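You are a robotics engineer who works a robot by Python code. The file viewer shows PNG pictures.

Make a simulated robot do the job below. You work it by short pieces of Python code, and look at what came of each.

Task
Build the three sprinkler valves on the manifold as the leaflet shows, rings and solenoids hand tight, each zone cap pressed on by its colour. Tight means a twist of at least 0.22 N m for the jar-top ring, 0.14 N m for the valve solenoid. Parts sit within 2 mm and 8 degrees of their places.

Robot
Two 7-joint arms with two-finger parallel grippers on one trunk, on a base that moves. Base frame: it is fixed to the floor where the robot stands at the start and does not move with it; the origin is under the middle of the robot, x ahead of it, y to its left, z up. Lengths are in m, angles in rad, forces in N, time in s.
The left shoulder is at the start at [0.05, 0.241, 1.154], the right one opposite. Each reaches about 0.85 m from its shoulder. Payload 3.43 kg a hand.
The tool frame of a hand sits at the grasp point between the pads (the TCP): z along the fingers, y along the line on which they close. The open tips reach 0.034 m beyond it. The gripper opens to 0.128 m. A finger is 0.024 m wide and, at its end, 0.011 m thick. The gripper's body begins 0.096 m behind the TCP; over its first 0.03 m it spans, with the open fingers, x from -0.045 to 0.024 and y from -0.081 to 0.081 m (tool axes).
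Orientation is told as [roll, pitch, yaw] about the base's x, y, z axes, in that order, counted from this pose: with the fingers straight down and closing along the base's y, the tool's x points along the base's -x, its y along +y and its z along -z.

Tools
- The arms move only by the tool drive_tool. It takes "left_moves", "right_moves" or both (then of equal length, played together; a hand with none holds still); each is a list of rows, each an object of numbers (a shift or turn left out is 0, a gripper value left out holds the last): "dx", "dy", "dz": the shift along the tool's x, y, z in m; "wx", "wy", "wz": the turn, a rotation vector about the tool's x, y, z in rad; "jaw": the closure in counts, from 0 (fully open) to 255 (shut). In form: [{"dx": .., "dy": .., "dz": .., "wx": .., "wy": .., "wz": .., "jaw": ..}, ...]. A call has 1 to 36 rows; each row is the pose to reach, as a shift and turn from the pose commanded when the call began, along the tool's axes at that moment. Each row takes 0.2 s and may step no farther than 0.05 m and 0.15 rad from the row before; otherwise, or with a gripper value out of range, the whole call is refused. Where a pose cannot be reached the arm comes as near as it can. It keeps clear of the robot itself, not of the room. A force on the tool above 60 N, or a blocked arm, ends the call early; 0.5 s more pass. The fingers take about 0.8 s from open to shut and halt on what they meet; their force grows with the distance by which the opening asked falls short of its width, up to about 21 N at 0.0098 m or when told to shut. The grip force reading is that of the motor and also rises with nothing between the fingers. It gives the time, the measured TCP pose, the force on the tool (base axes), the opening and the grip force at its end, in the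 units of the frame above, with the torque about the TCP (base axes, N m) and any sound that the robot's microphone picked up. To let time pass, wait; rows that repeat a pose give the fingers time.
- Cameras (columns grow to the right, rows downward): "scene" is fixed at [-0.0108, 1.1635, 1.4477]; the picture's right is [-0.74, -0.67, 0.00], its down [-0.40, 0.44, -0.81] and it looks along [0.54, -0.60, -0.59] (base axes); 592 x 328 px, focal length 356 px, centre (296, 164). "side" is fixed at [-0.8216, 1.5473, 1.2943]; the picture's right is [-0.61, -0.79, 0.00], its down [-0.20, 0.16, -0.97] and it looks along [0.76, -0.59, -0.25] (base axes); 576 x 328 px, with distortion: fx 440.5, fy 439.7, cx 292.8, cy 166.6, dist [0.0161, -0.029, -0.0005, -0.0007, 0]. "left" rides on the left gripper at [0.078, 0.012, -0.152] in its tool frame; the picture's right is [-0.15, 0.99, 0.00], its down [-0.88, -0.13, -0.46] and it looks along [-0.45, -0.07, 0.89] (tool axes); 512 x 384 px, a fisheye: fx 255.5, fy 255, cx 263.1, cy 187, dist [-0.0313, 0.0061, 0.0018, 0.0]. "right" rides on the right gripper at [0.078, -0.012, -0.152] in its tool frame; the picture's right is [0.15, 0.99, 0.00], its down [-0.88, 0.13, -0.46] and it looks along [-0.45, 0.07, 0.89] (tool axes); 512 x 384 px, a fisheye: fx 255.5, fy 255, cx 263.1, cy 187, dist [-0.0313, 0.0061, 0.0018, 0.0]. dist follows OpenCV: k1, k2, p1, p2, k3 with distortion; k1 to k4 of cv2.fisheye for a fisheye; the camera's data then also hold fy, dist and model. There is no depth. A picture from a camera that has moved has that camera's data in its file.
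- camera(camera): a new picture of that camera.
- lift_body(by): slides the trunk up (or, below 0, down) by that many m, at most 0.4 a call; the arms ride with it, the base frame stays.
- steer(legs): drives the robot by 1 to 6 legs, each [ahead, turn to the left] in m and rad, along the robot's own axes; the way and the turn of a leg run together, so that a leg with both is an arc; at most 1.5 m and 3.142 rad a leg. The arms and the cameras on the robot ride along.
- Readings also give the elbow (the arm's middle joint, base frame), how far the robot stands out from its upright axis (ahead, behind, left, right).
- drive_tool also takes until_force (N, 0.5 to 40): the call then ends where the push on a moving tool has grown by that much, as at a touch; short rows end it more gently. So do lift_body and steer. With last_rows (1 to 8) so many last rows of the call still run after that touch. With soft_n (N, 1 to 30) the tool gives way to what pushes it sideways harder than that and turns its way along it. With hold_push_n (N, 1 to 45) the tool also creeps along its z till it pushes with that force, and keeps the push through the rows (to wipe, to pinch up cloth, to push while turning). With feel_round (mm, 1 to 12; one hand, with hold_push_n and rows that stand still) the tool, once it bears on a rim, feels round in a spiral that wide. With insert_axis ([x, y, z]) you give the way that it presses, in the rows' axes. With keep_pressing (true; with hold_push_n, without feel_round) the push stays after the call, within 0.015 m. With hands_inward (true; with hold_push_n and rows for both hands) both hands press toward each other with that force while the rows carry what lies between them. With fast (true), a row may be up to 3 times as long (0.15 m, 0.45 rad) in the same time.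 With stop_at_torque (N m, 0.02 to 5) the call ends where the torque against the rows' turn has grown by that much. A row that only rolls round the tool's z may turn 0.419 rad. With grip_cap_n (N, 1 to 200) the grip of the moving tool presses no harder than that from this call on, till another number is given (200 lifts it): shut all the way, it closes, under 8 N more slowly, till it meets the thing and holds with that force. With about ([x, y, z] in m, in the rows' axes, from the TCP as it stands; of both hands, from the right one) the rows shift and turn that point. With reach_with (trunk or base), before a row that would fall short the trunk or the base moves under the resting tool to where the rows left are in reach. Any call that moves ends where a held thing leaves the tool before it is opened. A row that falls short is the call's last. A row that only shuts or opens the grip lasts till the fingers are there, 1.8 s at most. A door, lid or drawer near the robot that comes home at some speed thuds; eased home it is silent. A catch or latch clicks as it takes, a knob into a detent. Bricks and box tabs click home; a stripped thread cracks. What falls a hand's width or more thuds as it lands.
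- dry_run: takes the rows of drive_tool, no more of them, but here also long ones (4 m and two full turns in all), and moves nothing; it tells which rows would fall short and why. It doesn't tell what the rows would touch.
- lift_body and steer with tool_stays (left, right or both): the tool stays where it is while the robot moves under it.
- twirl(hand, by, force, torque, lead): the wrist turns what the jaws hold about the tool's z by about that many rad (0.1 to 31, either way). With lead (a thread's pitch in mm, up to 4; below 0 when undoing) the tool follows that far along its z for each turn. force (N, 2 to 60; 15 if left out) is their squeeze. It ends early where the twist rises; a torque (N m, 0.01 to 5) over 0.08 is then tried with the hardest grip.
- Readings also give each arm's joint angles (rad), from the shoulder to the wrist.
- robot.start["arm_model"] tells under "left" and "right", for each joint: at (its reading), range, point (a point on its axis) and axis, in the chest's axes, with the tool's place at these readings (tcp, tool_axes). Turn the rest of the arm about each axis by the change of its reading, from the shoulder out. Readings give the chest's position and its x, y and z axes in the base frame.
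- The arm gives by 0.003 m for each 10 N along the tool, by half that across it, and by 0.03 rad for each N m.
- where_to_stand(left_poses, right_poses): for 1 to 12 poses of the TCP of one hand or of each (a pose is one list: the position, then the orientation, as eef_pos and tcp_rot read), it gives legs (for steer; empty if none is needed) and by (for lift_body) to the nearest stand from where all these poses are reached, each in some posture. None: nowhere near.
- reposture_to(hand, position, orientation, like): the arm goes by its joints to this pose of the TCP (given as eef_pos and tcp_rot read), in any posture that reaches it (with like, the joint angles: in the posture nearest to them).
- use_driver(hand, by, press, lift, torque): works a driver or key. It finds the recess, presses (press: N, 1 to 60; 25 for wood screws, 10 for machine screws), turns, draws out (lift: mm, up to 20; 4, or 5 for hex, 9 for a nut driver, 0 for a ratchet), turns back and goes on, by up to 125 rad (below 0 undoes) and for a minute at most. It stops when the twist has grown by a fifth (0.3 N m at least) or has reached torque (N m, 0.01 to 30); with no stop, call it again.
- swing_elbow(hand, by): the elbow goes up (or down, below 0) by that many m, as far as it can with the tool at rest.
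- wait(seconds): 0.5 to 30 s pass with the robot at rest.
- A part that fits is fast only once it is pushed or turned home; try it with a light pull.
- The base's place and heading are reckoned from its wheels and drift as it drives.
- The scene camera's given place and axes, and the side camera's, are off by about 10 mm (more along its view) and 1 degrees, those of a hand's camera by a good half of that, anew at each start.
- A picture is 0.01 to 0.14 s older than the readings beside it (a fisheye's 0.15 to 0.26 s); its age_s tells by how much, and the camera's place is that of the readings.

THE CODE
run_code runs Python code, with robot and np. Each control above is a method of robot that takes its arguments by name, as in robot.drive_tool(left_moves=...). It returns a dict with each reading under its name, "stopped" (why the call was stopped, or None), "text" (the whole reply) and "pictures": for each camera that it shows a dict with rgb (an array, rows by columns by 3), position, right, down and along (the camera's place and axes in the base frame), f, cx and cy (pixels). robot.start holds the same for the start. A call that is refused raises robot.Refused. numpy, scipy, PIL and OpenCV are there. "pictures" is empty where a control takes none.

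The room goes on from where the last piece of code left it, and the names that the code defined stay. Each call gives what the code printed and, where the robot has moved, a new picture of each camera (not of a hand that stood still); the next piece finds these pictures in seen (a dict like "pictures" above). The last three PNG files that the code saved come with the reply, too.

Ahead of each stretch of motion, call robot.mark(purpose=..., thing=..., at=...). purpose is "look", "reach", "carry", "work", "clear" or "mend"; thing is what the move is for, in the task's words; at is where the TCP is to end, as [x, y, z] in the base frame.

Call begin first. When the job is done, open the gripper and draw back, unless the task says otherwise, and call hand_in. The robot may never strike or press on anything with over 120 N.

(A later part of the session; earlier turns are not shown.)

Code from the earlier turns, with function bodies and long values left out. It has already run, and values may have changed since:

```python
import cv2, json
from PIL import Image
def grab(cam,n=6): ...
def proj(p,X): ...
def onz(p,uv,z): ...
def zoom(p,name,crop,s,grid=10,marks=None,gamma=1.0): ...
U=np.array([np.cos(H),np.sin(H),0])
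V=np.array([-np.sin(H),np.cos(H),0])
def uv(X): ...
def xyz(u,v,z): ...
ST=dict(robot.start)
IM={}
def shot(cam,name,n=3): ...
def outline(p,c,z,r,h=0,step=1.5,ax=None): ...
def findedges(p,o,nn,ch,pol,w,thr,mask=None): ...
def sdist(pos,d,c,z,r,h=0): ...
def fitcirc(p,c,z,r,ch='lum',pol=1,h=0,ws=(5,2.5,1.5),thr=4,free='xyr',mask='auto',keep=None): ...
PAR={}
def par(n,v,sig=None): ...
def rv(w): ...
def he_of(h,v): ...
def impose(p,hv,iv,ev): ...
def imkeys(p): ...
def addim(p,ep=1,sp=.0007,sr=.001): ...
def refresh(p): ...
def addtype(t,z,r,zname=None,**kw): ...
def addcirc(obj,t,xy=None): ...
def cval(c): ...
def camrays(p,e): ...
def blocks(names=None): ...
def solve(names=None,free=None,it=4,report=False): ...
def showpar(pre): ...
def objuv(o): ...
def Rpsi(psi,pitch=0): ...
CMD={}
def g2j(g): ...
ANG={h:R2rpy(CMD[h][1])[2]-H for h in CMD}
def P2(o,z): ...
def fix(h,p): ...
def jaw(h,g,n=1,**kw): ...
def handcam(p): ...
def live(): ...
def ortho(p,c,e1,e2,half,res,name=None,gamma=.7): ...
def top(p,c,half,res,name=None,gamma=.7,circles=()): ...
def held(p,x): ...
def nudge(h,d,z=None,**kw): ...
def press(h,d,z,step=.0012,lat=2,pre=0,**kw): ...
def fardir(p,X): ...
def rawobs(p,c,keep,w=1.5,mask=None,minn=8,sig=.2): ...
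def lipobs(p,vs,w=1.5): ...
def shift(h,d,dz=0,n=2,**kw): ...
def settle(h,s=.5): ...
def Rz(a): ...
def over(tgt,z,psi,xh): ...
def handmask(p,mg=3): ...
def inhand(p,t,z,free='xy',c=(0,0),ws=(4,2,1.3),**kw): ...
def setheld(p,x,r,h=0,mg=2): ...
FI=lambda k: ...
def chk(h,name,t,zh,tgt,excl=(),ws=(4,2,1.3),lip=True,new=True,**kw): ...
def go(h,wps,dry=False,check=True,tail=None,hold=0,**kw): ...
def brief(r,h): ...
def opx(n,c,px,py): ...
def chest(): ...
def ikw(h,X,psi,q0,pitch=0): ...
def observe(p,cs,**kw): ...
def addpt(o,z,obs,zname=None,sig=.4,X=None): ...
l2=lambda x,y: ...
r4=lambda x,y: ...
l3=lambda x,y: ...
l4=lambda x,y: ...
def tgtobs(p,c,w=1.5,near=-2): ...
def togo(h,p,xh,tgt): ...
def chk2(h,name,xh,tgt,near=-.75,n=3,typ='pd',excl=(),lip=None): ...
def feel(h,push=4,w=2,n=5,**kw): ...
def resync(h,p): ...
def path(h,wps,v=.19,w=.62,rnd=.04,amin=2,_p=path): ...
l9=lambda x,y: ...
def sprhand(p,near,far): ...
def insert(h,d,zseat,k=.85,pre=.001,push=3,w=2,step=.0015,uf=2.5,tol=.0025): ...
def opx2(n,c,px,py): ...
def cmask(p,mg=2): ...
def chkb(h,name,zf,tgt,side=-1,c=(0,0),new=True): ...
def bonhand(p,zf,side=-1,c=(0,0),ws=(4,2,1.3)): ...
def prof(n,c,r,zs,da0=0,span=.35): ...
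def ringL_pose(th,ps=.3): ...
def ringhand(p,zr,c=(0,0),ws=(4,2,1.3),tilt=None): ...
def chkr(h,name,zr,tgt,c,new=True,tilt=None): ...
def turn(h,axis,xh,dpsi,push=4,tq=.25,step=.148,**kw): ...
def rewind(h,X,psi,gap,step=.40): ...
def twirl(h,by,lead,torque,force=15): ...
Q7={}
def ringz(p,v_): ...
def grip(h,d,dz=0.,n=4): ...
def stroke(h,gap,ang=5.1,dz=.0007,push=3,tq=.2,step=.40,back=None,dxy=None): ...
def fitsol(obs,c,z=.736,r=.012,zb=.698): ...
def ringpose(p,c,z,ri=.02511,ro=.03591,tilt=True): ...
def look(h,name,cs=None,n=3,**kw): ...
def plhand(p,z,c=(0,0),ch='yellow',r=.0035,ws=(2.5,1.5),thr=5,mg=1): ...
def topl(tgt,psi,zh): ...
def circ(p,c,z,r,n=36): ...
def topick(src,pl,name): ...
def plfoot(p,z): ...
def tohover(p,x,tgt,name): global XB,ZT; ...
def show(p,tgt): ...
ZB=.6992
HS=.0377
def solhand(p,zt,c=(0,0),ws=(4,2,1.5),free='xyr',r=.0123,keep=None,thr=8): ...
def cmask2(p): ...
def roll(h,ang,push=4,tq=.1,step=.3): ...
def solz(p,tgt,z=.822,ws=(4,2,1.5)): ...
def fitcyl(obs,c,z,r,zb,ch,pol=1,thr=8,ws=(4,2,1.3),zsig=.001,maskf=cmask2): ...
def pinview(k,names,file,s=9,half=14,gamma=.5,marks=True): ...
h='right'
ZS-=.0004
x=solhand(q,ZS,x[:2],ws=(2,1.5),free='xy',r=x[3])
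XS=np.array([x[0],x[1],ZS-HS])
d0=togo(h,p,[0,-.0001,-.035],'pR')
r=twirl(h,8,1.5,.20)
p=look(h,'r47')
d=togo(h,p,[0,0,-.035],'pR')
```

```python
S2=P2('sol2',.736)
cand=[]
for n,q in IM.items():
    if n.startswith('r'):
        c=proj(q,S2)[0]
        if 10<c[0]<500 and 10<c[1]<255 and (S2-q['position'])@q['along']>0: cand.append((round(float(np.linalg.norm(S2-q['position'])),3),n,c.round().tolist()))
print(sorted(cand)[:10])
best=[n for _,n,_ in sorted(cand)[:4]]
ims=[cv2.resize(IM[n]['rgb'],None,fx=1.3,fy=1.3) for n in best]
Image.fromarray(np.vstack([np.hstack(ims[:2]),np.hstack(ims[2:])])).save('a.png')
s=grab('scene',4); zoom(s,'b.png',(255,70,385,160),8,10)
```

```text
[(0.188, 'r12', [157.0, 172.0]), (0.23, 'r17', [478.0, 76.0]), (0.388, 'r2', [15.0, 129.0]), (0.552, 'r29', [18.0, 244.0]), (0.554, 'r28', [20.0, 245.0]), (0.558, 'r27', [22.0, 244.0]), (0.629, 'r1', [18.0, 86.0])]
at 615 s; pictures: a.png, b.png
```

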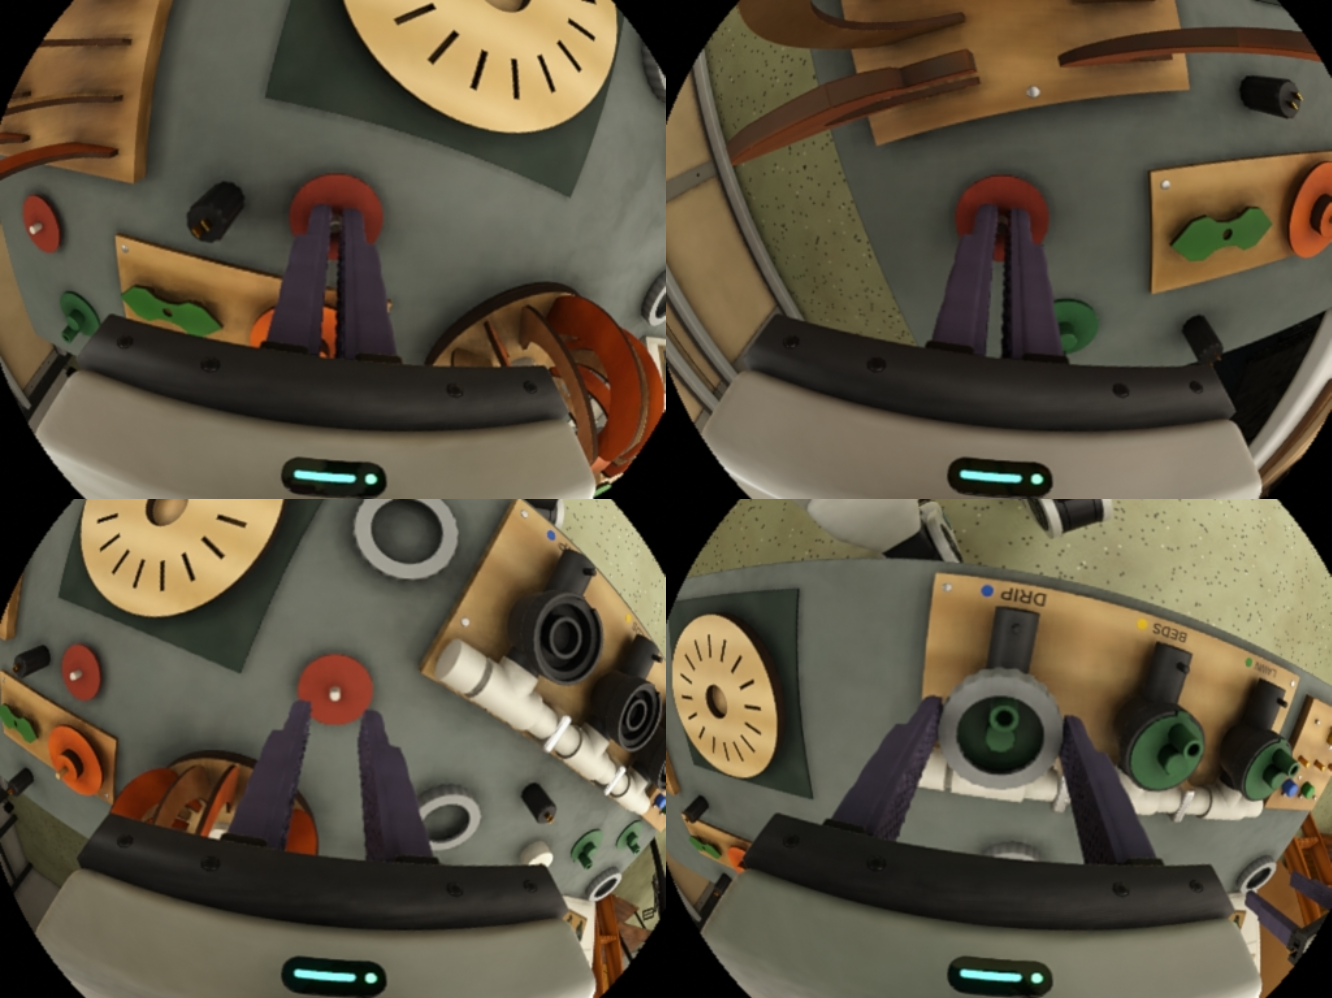

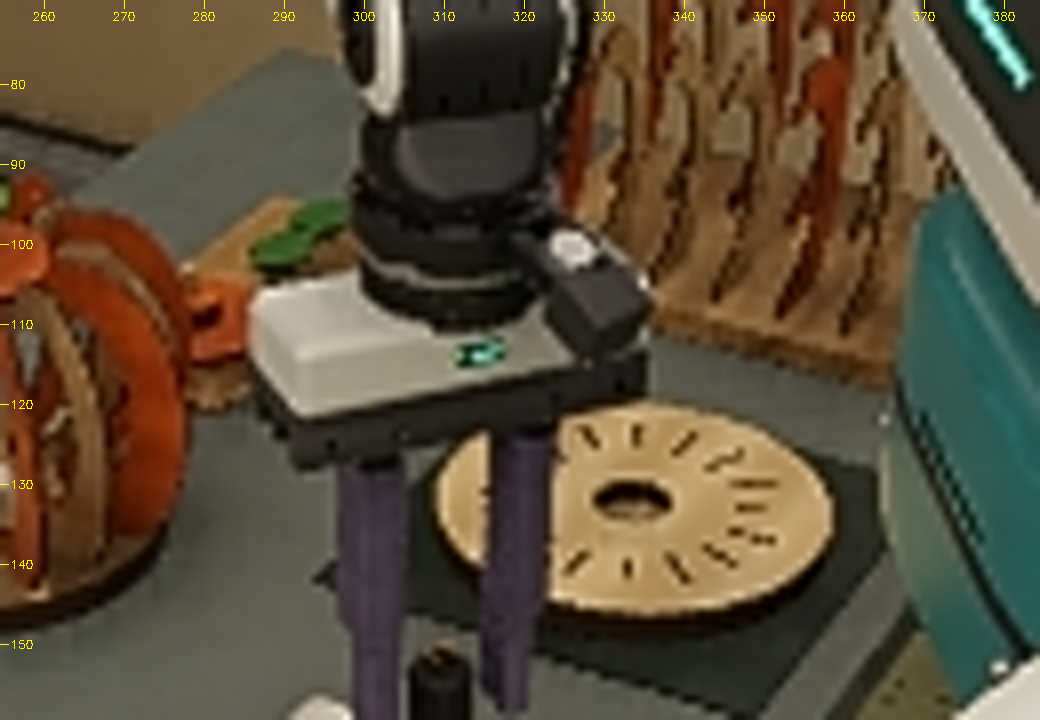

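```python
q=IM['r17']
for px in[(372,132),(500,119),(402,68)]: print(uv(onz(q,px,.711)))
q=IM['r12']
for px in[(90,181),(200,214),(103,140)]: print(uv(onz(q,px,.711)))
# rib tips: the outermost rib seen in r17 and scene
x2_=fitsol(['r12','r17'],S2,zb=.6992)
S2g=np.r_[x2_[:2],.7555]; fix(h,IM['r47']); a=CMD[h][0].copy(); ps2=-1.5
wp=[(np.r_[a[:2],.888],-.7,.04),(xyz(.765,.14,.885),-1.15,.042),(np.r_[S2g[:2]+.02*V[:2],.83],ps2,.042),(np.r_[S2g[:2],.795],ps2,.042),(S2g,ps2,.042)]
G=go(h,wp,dry=True,rnd=.018,tail=(.009,3)); print(np.array([np.r_[uv(g[:3]),g[3]] for g in G]).round(3).tolist())
qq=np.array(ST['right_joint angles'])
for g in G[::3]:
    o=ikw(h,g[:3],g[3],qq); qq=np.array(o[0]); print(np.round(qq,2))
```

```text
[ 0.897  -0.1514  0.711 ]
[0.9002 0.0101 0.711 ]
[ 0.8485 -0.1193  0.711 ]
[ 0.8934 -0.1392  0.711 ]
[ 0.8975 -0.0233  0.711 ]
[ 0.8483 -0.1215  0.711 ]
[ 0.8525 -0.0564  0.7347] r 0.0125 zb 0.6984 rms 0.4452463155292483 172
20 every row is in reach
[[0.62, 0.366, 0.859, -0.682], [0.626, 0.358, 0.887, -0.715], [0.645, 0.328, 0.887, -0.776], [0.665, 0.297, 0.887, -0.838], [0.685, 0.265, 0.887, -0.9], [0.705, 0.234, 0.886, -0.962], [0.725, 0.203, 0.886, -1.025], [0.745, 0.172, 0.885, -1.087], [0.764, 0.14, 0.884, -1.149], [0.781, 0.109, 0.875, -1.212], [0.796, 0.077, 0.865, -1.276], [0.812, 0.045, 0.855, -1.339], [0.828, 0.013, 0.845, -1.403], [0.844, -0.019, 0.835, -1.466], [0.853, -0.045, 0.815, -1.5], [0.853, -0.056, 0.781, -1.5], [0.853, -0.056, 0.764, -1.5]]
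[ 1.38  0.43 -1.46  2.21 -1.69  1.7  -0.1 ]
[ 1.41  0.74 -1.36  2.37 -1.58  1.73 -0.09]
[ 1.36  1.21 -1.3   2.46 -1.56  1.67 -0.29]
[ 1.3   1.62 -1.31  2.38 -1.57  1.56 -0.57]
[ 1.23  1.85 -1.4   2.19 -1.59  1.38 -0.8 ]
[ 1.15  1.88 -1.58  1.97 -1.62  1.14 -0.95]
at 615 s; pictures: scene, side
```

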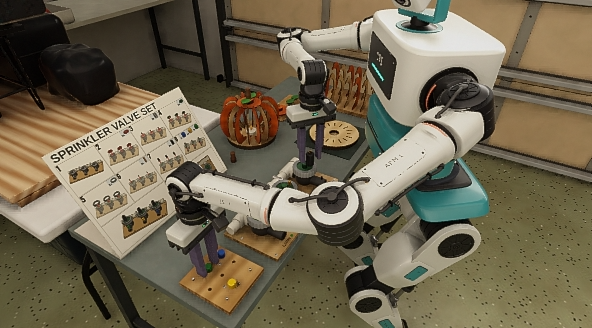

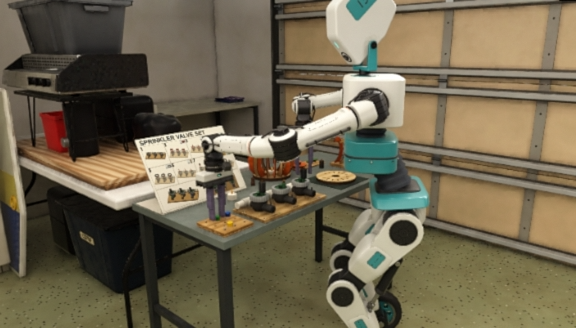

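```python
robot.mark(purpose='reach',thing='third valve solenoid',at=S2g.tolist())
go(h,wp,rnd=.018,tail=(.009,3)); settle(h)
p=shot(h,'r48',3); addim(p); ZS=ZB+HS-p['T'][2]; x=solhand(p,ZS); print(uv(p['T']))
zoom(p,'a.png',(210,125,305,210),10,10,gamma=.6,marks=p['he'])
```

```text
t=619.8 right uvz=[ 0.8521 -0.0569  0.7539] err=[-0.4 -0.5 -1.6] psi=-1.499 rp=[-0.     0.004] F=[0.5, -0.1, -0.3] Tq=[0.01, 0.0, -0.02] gap=0.0421 gf=0.0 elbow=[ 0.64 -0.21  1.14] q=[1.15, 1.84, -1.67, 1.93, -1.65, 1.06, -0.94] chest z=1.1143
solenoid in hand [ -0.92  -0.15 -17.15  12.37] rms 0.39 n 85
[ 0.8527 -0.057   0.7541]
at 620 s; pictures: scene, right, side, a.png
```

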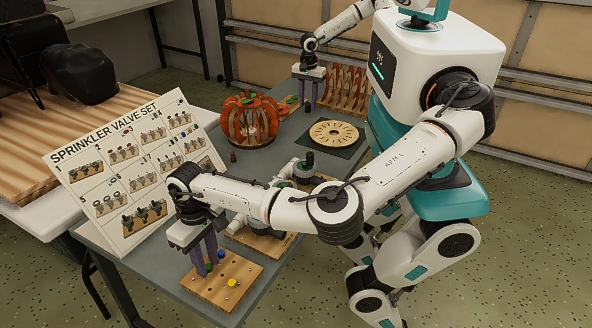

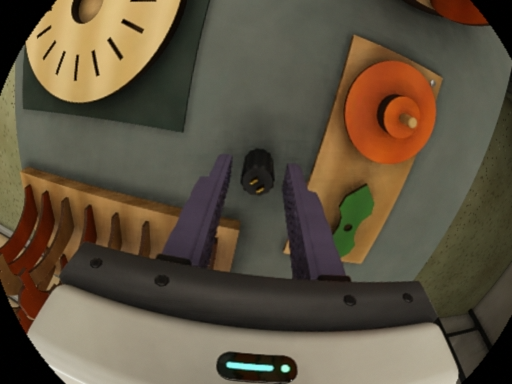

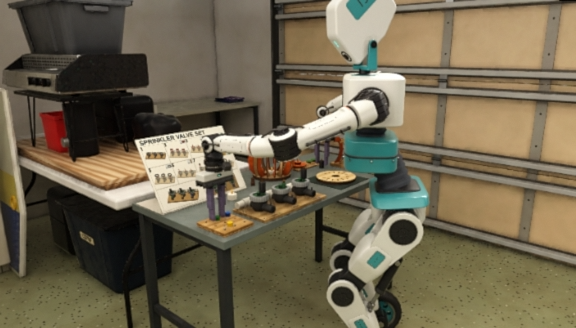

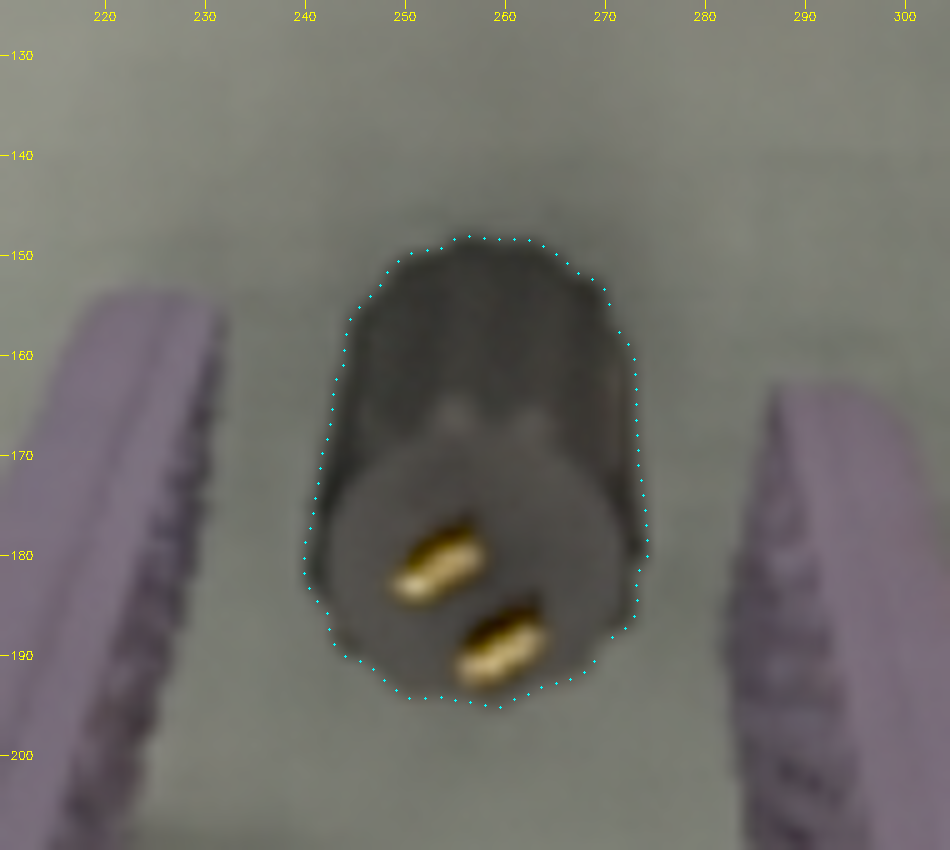

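```python
jaw(h,None); settle(h)
q=shot(h,'r49',3); addim(q); ZS=ZB+HS-q['T'][2]; x=solhand(q,ZS,x[:2],ws=(2,1.5),free='xy',r=x[3])
XS=np.array([x[0],x[1],ZS-HS]); psi=1.55
tg=over('pM',.803-XS[2]+.0035,psi,XS); a=CMD[h][0].copy()
robot.mark(purpose='carry',thing='valve solenoid to the middle valve port',at=over('pM',.845,psi,XS).tolist())
wp=[(np.r_[a[:2]+.003*V[:2],.815],-1.42,None),(xyz(.775,.14,.887),-.35,None),(xyz(.695,.39,.89),.95,None),(np.r_[tg[:2]+(.006*U-.006*V)[:2],.888],psi-.03,None),(tg,psi,None)]
G=go(h,wp,dry=True,rnd=.02,tail=(.012,4),w=.68); print(np.array([np.r_[uv(g[:3]),g[3]] for g in G]).round(3).tolist())
go(h,wp,rnd=.02,tail=(.012,4),w=.68); settle(h)
p=look(h,'r50'); solve(names=['r50'],free=FI,it=3); d=togo(h,p,XS,'pM'); x2=solhand(p,ZS,x[:2],ws=(2,1.5),free='xy',r=x[3])
zoom(p,'a.png',(210,115,305,200),10,10,gamma=.6,marks=np.vstack([p['he'],circ(p,P2('vM',0),PAR['tring.z'],PAR['tin.r'])]))
```

```text
t=621.3 right uvz=[ 0.852  -0.0569  0.754 ] err=[-0.5 -0.5 -1.5] psi=-1.499 rp=[-0.     0.004] F=[-0.2, -0.1, 0.2] Tq=[-0.04, -0.01, 0.01] gap=0.0245 gf=20.8 elbow=[ 0.64 -0.21  1.14] q=[1.15, 1.84, -1.67, 1.93, -1.65, 1.06, -0.94] chest z=1.1142
solenoid in hand [ -0.88  -0.16 -17.2   12.37] rms 0.39 n 50
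29 every row is in reach
[[0.853, -0.055, 0.776, -1.472], [0.851, -0.051, 0.81, -1.413], [0.843, -0.03, 0.824, -1.293], [0.834, -0.006, 0.833, -1.158], [0.824, 0.018, 0.842, -1.024], [0.814, 0.042, 0.851, -0.891], [0.804, 0.067, 0.86, -0.756], [0.795, 0.091, 0.869, -0.623], [0.785, 0.115, 0.878, -0.489], [0.775, 0.139, 0.886, -0.354], [0.767, 0.165, 0.887, -0.221], [0.759, 0.19, 0.888, -0.087], [0.751, 0.216, 0.888, 0.048], [0.742, 0.242, 0.888, 0.181], [0.734, 0.268, 0.889, 0.316], [0.726, 0.294, 0.889, 0.449], [0.718, 0.319, 0.889, 0.583], [0.709, 0.345, 0.889, 0.718], [0.701, 0.371, 0.89, 0.851], [0.691, 0.395, 0.89, 0.984], [0.675, 0.416, 0.889, 1.119], [0.659, 0.437, 0.889, 1.253], [0.643, 0.457, 0.888, 1.386], [0.628, 0.477, 0.884, 1.512], [0.621, 0.484, 0.873, 1.55]]
t=627.9 right uvz=[0.6202 0.4842 0.8615] err=[-1.1  0.1  0.1] psi=1.548 rp=[ 0.001 -0.007] F=[0.1, 0.8, -0.8] Tq=[-0.04, -0.02, 0.01] gap=0.0245 gf=20.9 elbow=[0.78 0.23 1.07] q=[1.43, 0.12, -1.47, 1.75, -1.7, 1.67, -2.48] chest z=1.1111
r50 ['dotB.dotB', 'dotY.dotY', 'vR.tin', 'vM.tin'] 
 TCP [0.6207 0.4833 0.8622] true-cmd [-0.5 -0.7  0.8] rp [ 0.0008 -0.007 ] z 0.8073 to go (u,v) mm [0.58 0.32]
solenoid in hand [ -1.    -0.07 -17.2   12.37] rms 0.41 n 45
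at 628 s; pictures: scene, right, side, a.png
```

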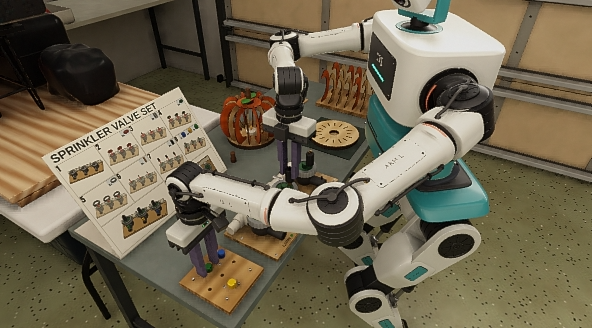

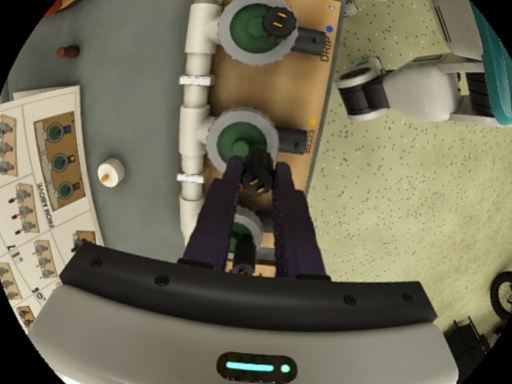

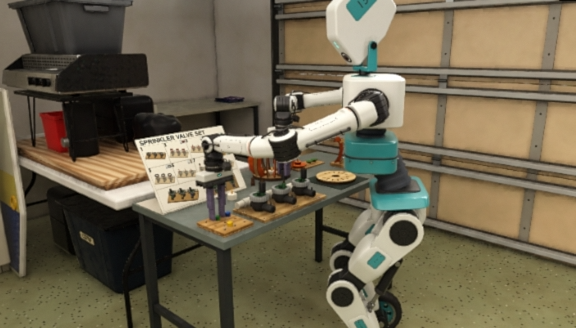

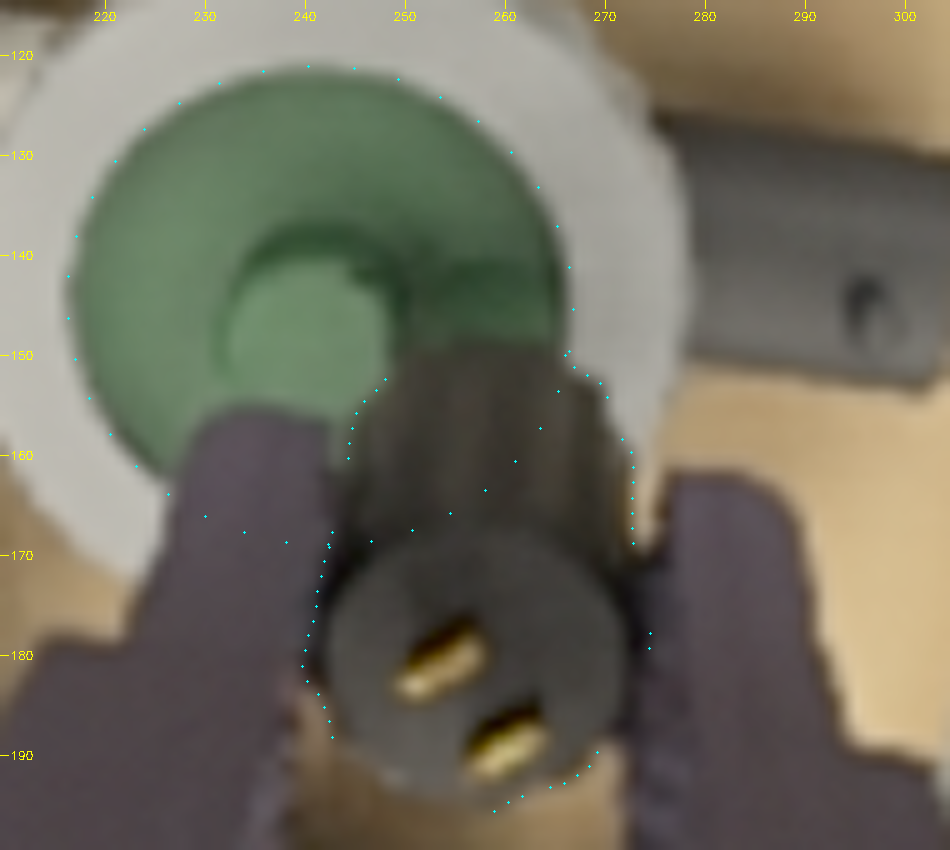

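```python
fix(h,p); press(h,d*.6,.7895-XS[2]-.004,lat=1,pre=.002,step=.002,until_force=2.5); settle(h)
p=look(h,'r51'); solve(names=['r51'],free=FI,it=3); d=togo(h,p,XS,'pM'); x2=solhand(p,ZS,x[:2],ws=(2,1.5),free='xy',r=x[3]); print(ST['right_mean force'])
```

```text
t=631.1 right uvz=[0.6217 0.4832 0.8442] err=[ 0.6 -0.3  3.8] psi=1.548 rp=[ 0.003 -0.007] F=[-0.4, 0.3, -0.4] Tq=[-0.06, 0.01, 0.0] gap=0.0245 gf=21.1 elbow=[0.78 0.23 1.06] q=[1.4, 0.12, -1.5, 1.74, -1.73, 1.65, -2.49] chest z=1.1111
    ["stopped in row 11 (right hand): the force on the tool changed by as much as was asked; the commanded pose now lies on the row's line, as far along as the tool got"]
r51 ['dotB.dotB', 'dotY.dotY', 'vR.tin', 'vM.tin'] 
 TCP [0.6211 0.4827 0.8453] true-cmd [ 0.  -0.8  1.1] rp [-0.0011 -0.0083] z 0.7904 to go (u,v) mm [0.08 0.87]
solenoid in hand [ -1.23  -0.07 -17.2   12.37] rms 0.41 n 44
[0.04, 0.27, 0.38]
at 632 s; pictures: scene, right, side
```

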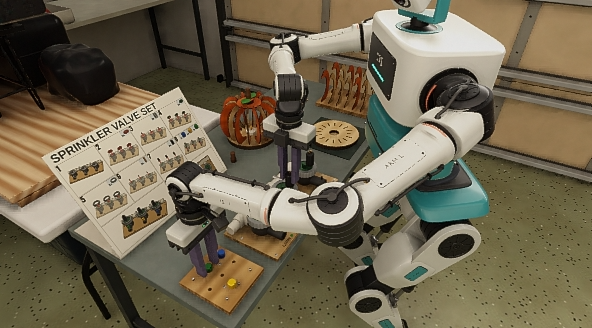

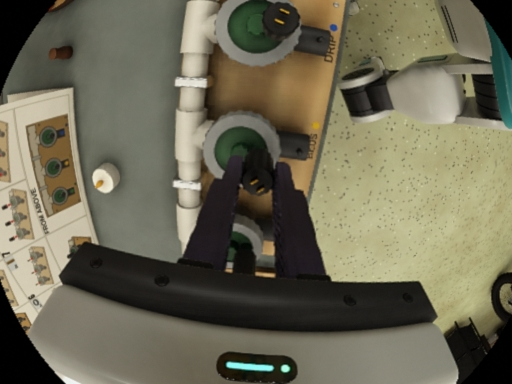

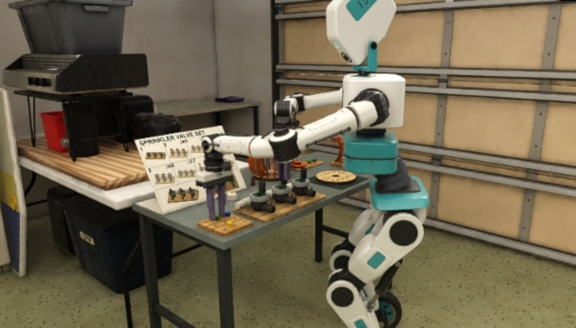

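```python
robot.mark(purpose='work',thing='valve solenoid on the middle valve (screw down)',at=P2('pM',.84).tolist())
fix(h,p); r=turn(h,P2('pM',0)-.4*d,XS,-4.95,tq=.1); settle(h)
p=look(h,'r52'); solve(names=['r52'],free=FI,it=3); d=togo(h,p,XS,'pM'); x2=solhand(p,ZS,x[:2],ws=(2,1.5),free='xy',r=x[3]); print(ST['right_mean force']); d0=togo(h,p,[0,-.0001,-.035],'pM')
```

```text
t=638.8 right uvz=[0.6198 0.4832 0.8428] err=[0. 0. 0.] psi=2.882 rp=[-0.002  0.001] F=[1.1, -0.7, 3.0] Tq=[0.0, -0.04, 0.03] gap=0.0245 gf=20.7 elbow=[0.75 0.23 0.97] q=[1.09, 0.05, -1.2, 1.74, -2.02, 1.96, 2.37] chest z=1.1111
r52 ['dotB.dotB', 'dotG.dotG', 'vR.tin', 'vM.tin', 'vL.tin'] 
 TCP [0.6205 0.483  0.8436] true-cmd [ 0.7 -0.2  0.8] rp [-0.0017  0.0008] z 0.7887 to go (u,v) mm [-0.05  0.17]
solenoid in hand [ -1.3    0.05 -17.2   12.37] rms 0.36 n 42
[0.67, 0.11, 2.74]
r52 ['dotB.dotB', 'dotG.dotG', 'vR.tin', 'vM.tin', 'vL.tin'] 
 TCP [0.6205 0.483  0.8436] true-cmd [ 0.7 -0.2  0.8] rp [-0.0017  0.0008] z 0.8086 to go (u,v) mm [0.84 0.03]
at 639 s; pictures: scene, right, side
```

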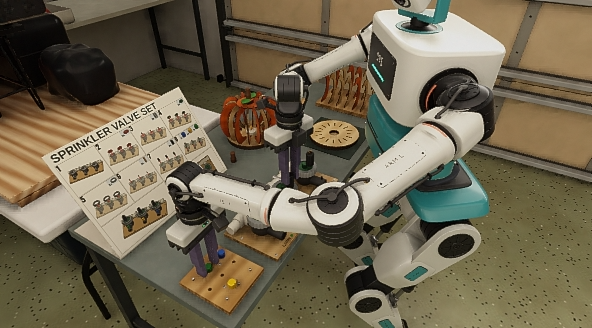

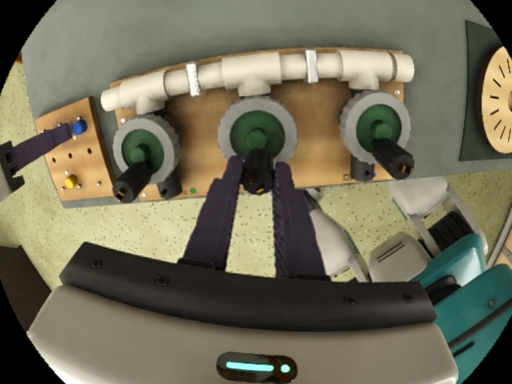

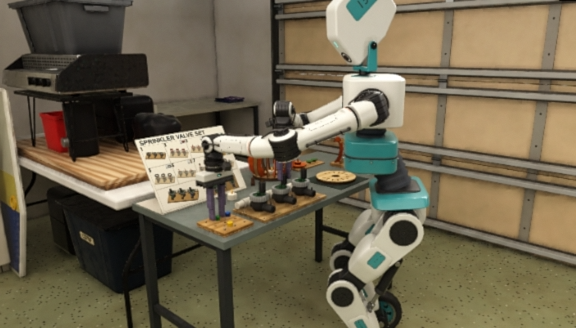

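```python
print(ANG)
r=stroke(h,.034,ang=5.0,tq=.1,dxy=d0*.9)
if not r['stopped']: r=stroke(h,.034,ang=5.0,tq=.1)
Q7[h]=ST[h+'_joint angles'][6]; r=twirl(h,8,1.5,.20); settle(h)
p=look(h,'r53'); solve(names=['r53'],free=FI,it=3); d=togo(h,p,[0,0,-.035],'pM'); solz(p,'pM'); e=p['he']; solz(p,'pR'); solz(p,'pL')
zoom(p,'a.png',(210,115,305,200),10,10,gamma=.6,marks=e)
```

```text
{'left': np.float64(0.0), 'right': np.float64(-3.4011853071795866)}
t=647.0 right uvz=[0.62   0.4827 0.8407] err=[0. 0. 0.] psi=2.887 rp=[ 0.003 -0.006] F=[-0.9, -0.7, 2.3] Tq=[-0.12, -0.04, 0.02] gap=0.0247 gf=21.2 elbow=[0.78 0.23 1.04] q=[1.34, 0.11, -1.44, 1.74, -1.78, 1.7, 2.44] chest z=1.11
t=654.9 right uvz=[0.6204 0.4843 0.8408] err=[0. 0. 0.] psi=2.882 rp=[0.003 0.004] F=[0.4, -0.3, 3.5] Tq=[-0.05, -0.03, 0.05] gap=0.0249 gf=21.6 elbow=[0.78 0.23 1.05] q=[1.37, 0.12, -1.47, 1.74, -1.76, 1.68, 2.46] chest z=1.11
t=686.2 right uvz=[0.6203 0.4831 0.8394] err=[0. 0. 0.] psi=-0.209 rp=[0.003 0.002] F=[-0.3, 0.6, -0.4] Tq=[-0.02, -0.01, -0.02] gap=0.0388 gf=0.1 elbow=[0.78 0.23 1.08] q=[1.49, 0.13, -1.6, 1.74, -1.66, 1.55, -0.72] chest z=1.11
    ['fingers rolled: 3.927', 'strokes: 4', 'stopped: the twist at the wrist rose to the torque asked for']
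{'left_mean force': [0.05, -0.11, -0.04], 'right_mean force': [-0.03, -0.08, -0.06], 'fingers rolled': 3.927, 'strokes': 4}
r53 ['dotB.dotB', 'dotY.dotY', 'dotG.dotG', 'vR.tin', 'vM.tin', 'vL.tin'] 
 TCP [0.6213 0.483  0.8397] true-cmd [ 1.  -0.1  0.3] rp [0.0024 0.0028] z 0.8047 to go (u,v) mm [0.14 0.03]
pM solenoid top 0.8253 bottom 0.7876 rms 1.03 n 31
pR solenoid top 0.8224 bottom 0.7847 rms 0.49 n 63
pL solenoid top 0.8226 bottom 0.7849 rms 0.39 n 51
at 687 s; pictures: scene, right, side, a.png
```

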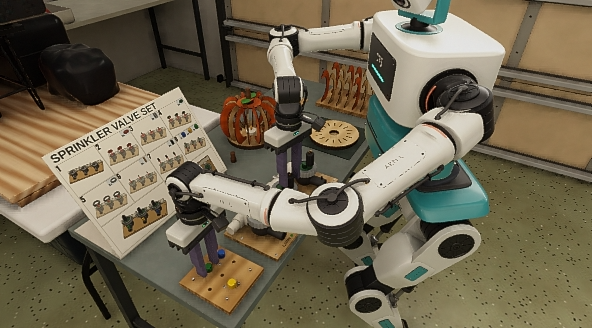

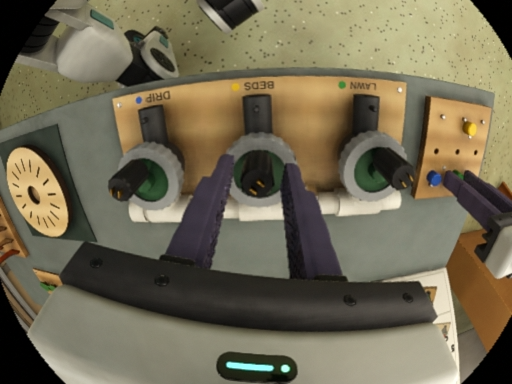

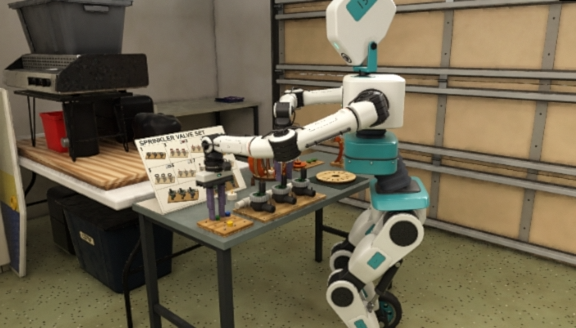

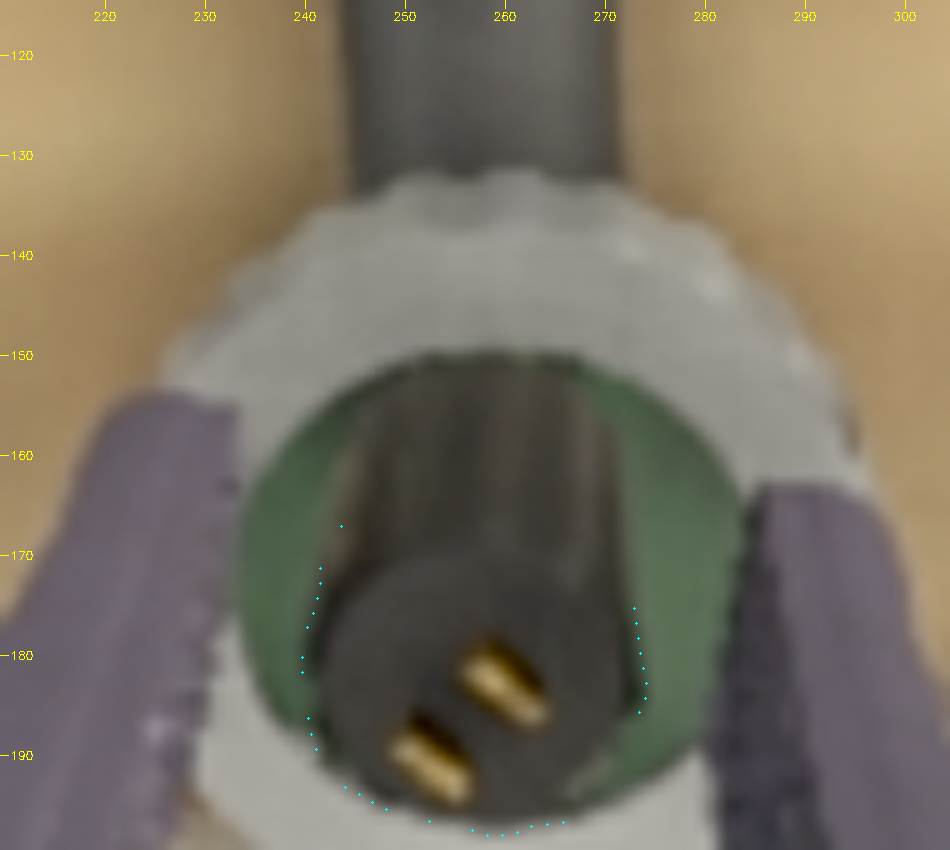

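```python
fix(h,p); a=CMD[h][0].copy(); PK=xyz(.775,.09,.93)
robot.mark(purpose='clear',thing='valve solenoid on the middle valve',at=PK.tolist())
wp=[(np.r_[a[:2],.895],-.22,.04),(xyz(.70,.36,.92),-.35,.05),(PK,-.6,.06)]
G=go(h,wp,dry=True,rnd=.018); print(np.array([np.r_[uv(g[:3]),g[3]] for g in G]).round(3).tolist())
go(h,wp,rnd=.018)
h='left'
ST_=settle(h)
p=look(h,'l49'); solve(names=['l49'],free=FI,it=3); print(uv(p['T']))
HC=.0138; CZ=.7258
def caphand(p,zt,ch,c=(0,0),ws=(3,2,1.5),free='xyr',r=.009,thr=6,mask=None,keep=None):
    hc=handcam(p); x,e,rms=fitcirc(hc,c,zt,r,ch,1,HC,ws=ws,thr=thr,free=free,mask=mask,keep=keep); p['he']=e
    print('cap in hand',(x*1e3).round(2),'rms %.2f n %d'%(rms,len(e))); return x
ZK=CZ-p['T'][2]; x=caphand(p,ZK,'g2')
zoom(p,'a.png',(240,135,305,200),14,10,gamma=.8,marks=p['he'])
```

```text
14 every row is in reach
[[0.621, 0.483, 0.86, -0.213], [0.624, 0.478, 0.893, -0.224], [0.642, 0.45, 0.902, -0.255], [0.662, 0.419, 0.908, -0.287], [0.682, 0.388, 0.914, -0.32], [0.7, 0.357, 0.92, -0.353], [0.711, 0.321, 0.921, -0.386], [0.721, 0.285, 0.923, -0.419], [0.731, 0.25, 0.924, -0.452], [0.741, 0.214, 0.925, -0.485], [0.751, 0.178, 0.927, -0.519], [0.761, 0.142, 0.928, -0.552], [0.771, 0.106, 0.929, -0.585], [0.775, 0.09, 0.93, -0.6]]
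t=690.1 right uvz=[0.7749 0.0896 0.9317] err=[-0.1 -0.4  1.7] psi=-0.594 rp=[0.002 0.002] F=[-1.1, 0.1, 0.4] Tq=[0.0, 0.0, 0.03] gap=0.0601 gf=0.0 elbow=[ 0.68 -0.19  1.11] q=[1.53, 1.67, -1.29, 2.38, -1.39, 1.73, -1.23] chest z=1.11
[0.6781 0.7704 0.7545]
cap in hand [  0.42   0.39 -28.69   8.99] rms 0.28 n 46
at 691 s; pictures: scene, right, side, a.png
```

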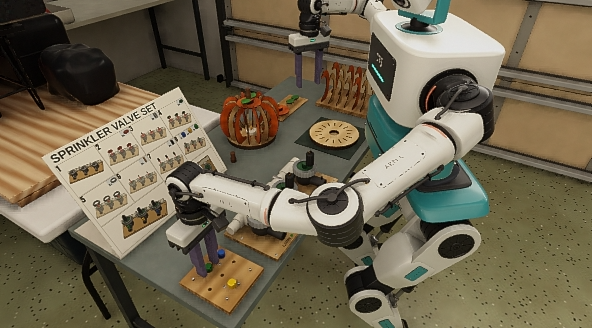

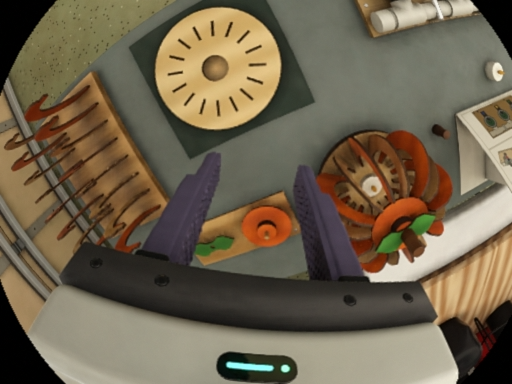

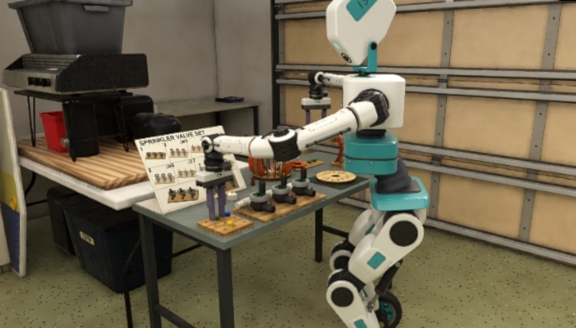

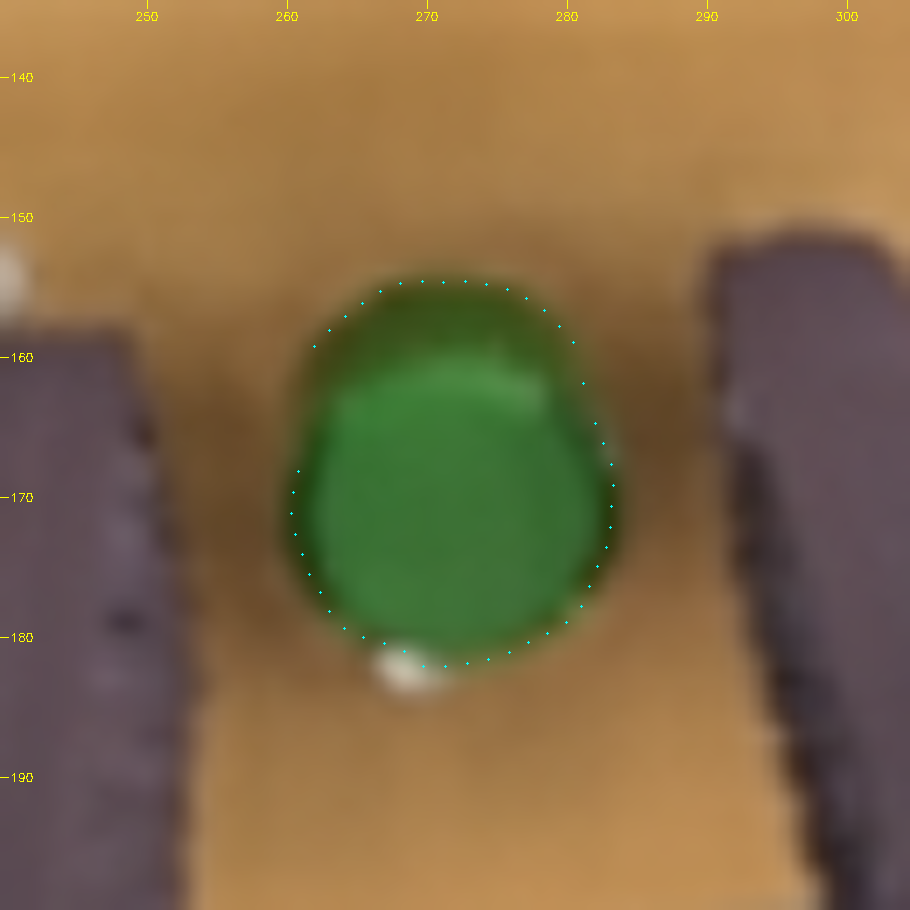

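```python
def caphover(p,x,ch,tgt,n1,n2,psi=0.1,via=None):
    global XK,ZK
    jaw(h,None); settle(h)
    q=shot(h,n1,3); addim(q); far=lambda e,nn:np.abs(nn[:,1])>.45
    x=caphand(q,ZK,ch,x[:2],ws=(2,1.5),free='xy',r=x[3],keep=far); zoom(q,'b.png',(240,135,305,200),10,10,gamma=.8,marks=q['he'])
    XK=np.array([x[0],0.,ZK-HC]); tg=over(tgt,.7525-XK[2]+.003,psi,XK); a=CMD[h][0].copy()
    robot.mark(purpose='carry',thing='zone cap to the outlet pin of its colour',at=over(tgt,.785,psi,XK).tolist())
    vt=uv(tg)[1]
    wp=[(np.r_[a[:2],.785],None,None),(xyz(.572,.69,.815),psi,None),(xyz(.574,vt+.008,.822),psi,None),(tg,psi,None)]
    G=go(h,wp,dry=True,rnd=.018,tail=(.012,4)); print(np.array([np.r_[uv(g[:3]),g[3]] for g in G]).round(3).tolist())
    go(h,wp,rnd=.018,tail=(.012,4)); settle(h)
    p=look(h,n2); solve(names=[n2],free=FI,it=3); d=togo(h,p,XK,tgt); x2=caphand(p,ZK,ch,x[:2],ws=(2,1.5),free='xy',r=x[3],keep=far)
    zoom(p,'a.png',(235,125,310,200),12,10,gamma=.7,marks=np.vstack([p['he'],circ(p,P2(tgt,0),.7525,.003,12)])); return p,d,x
robot.mark(purpose='reach',thing='green zone cap',at=CMD[h][0].tolist())
p,d,x=caphover(p,x,'g2','nL','l50','l51')
```

```text
t=691.4 left uvz=[0.678  0.7713 0.7547] err=[-0.1  0.3  0.5] psi=-0.004 rp=[-0.001  0.006] F=[-0.4, 0.3, -0.3] Tq=[0.04, -0.01, 0.02] gap=0.0181 gf=21.1 elbow=[0.38 0.74 1.01] q=[1.21, 0.55, -1.3, 1.12, 1.26, -1.51, -0.05] chest z=1.11
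cap in hand [  0.48   0.08 -28.69   8.99] rms 0.14 n 31
12 every row is in reach
[[0.677, 0.77, 0.774, 0.001], [0.656, 0.754, 0.791, 0.02], [0.627, 0.732, 0.799, 0.048], [0.598, 0.71, 0.808, 0.076], [0.574, 0.684, 0.815, 0.098], [0.573, 0.648, 0.819, 0.1], [0.575, 0.612, 0.819, 0.1], [0.58, 0.601, 0.81, 0.1]]
t=694.6 left uvz=[0.581  0.601  0.7987] err=[0.8 0.3 0.7] psi=0.096 rp=[0.002 0.011] F=[0.0, -0.5, -0.2] Tq=[0.0, 0.03, -0.01] gap=0.0181 gf=20.7 elbow=[0.33 0.76 1.01] q=[1.13, 0.73, -1.3, 1.99, 1.26, -1.68, 0.7] chest z=1.1112
l51 ['dotB.dotB', 'dotY.dotY', 'dotG.dotG', 'vR.tin', 'vM.tin'] 
 TCP [0.5805 0.6011 0.799 ] true-cmd [0.3 0.4 1.1] rp [0.001 0.009] z 0.7566 to go (u,v) mm [ 0.07 -0.38]
cap in hand [  0.2   -0.01 -28.69   8.99] rms 0.40 n 21
at 695 s; pictures: scene, left, side, b.png, a.png
```

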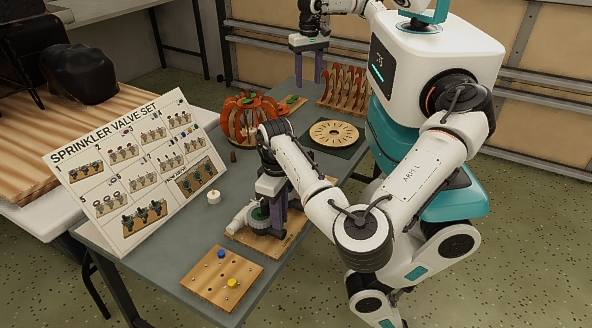

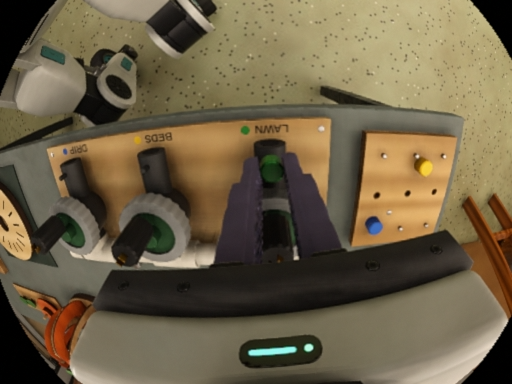

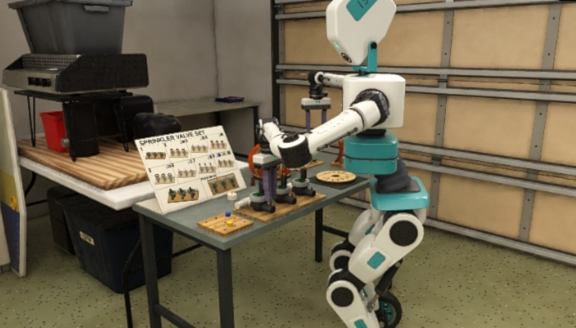

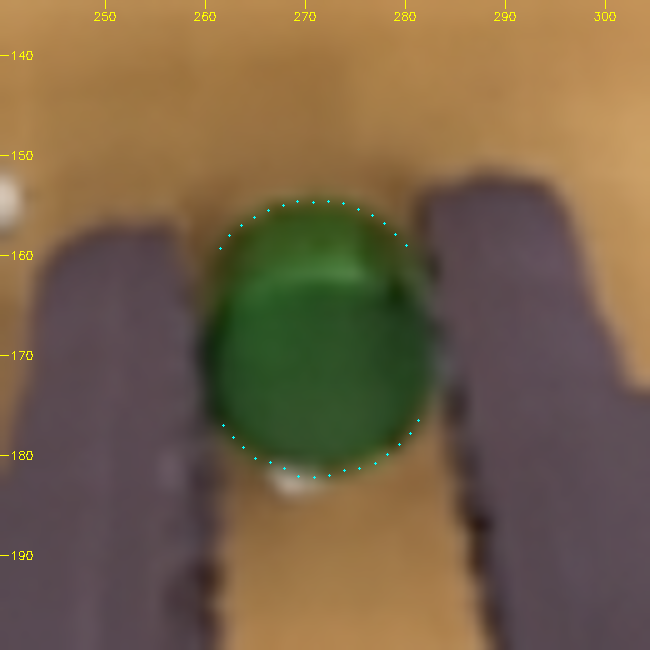

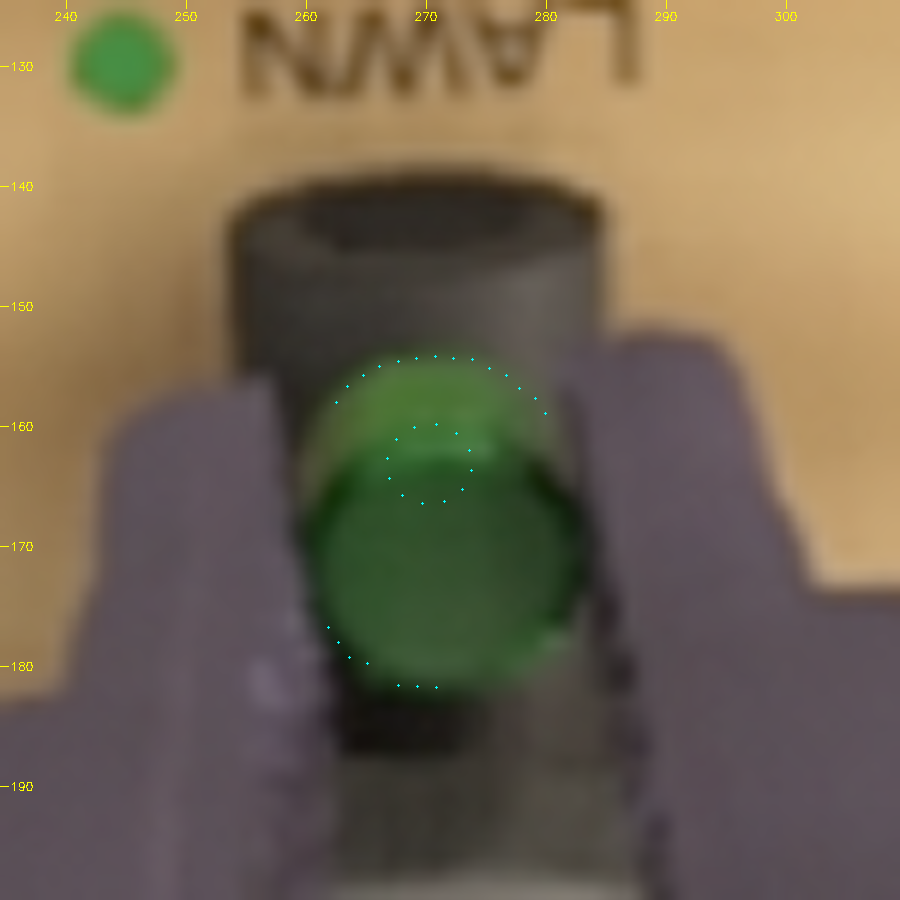

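```python
far=lambda e,nn:np.abs(nn[:,1])>.45
fix(h,p); press(h,d*.7,.780,lat=1,pre=.001,step=.0015,until_force=3); settle(h)
p=look(h,'l52'); solve(names=['l52'],free=FI,it=3); d=togo(h,p,XK,'nL'); x2=caphand(p,ZK,'g2',x[:2],ws=(2,1.5),free='xy',r=x[3],keep=far); print(ST['left_mean force'])
zoom(p,'a.png',(235,125,310,200),12,10,gamma=.7,marks=p['he'])
```

```text
t=696.9 left uvz=[0.5799 0.6015 0.7935] err=[-0.6  0.7 13.5] psi=0.096 rp=[0.    0.009] F=[0.9, 0.1, 0.3] Tq=[-0.04, -0.03, 0.0] gap=0.0181 gf=21.1 elbow=[0.32 0.75 1.  ] q=[1.12, 0.73, -1.3, 1.99, 1.25, -1.67, 0.7] chest z=1.1111
    ["stopped in row 6 (left hand): the force on the tool changed by as much as was asked; the commanded pose now lies on the row's line, as far along as the tool got"]
l52 ['dotB.dotB', 'dotY.dotY', 'dotG.dotG', 'vR.tin', 'vM.tin'] 
 TCP [0.5803 0.6009 0.7938] true-cmd [-0.3  0.   0.3] rp [0.0012 0.0084] z 0.7513 to go (u,v) mm [ 0.29 -0.18]
cap in hand [  0.41  -0.22 -28.69   8.99] rms 0.46 n 28
[0.49, -0.2, -0.18]
at 697 s; pictures: scene, left, side, a.png
```

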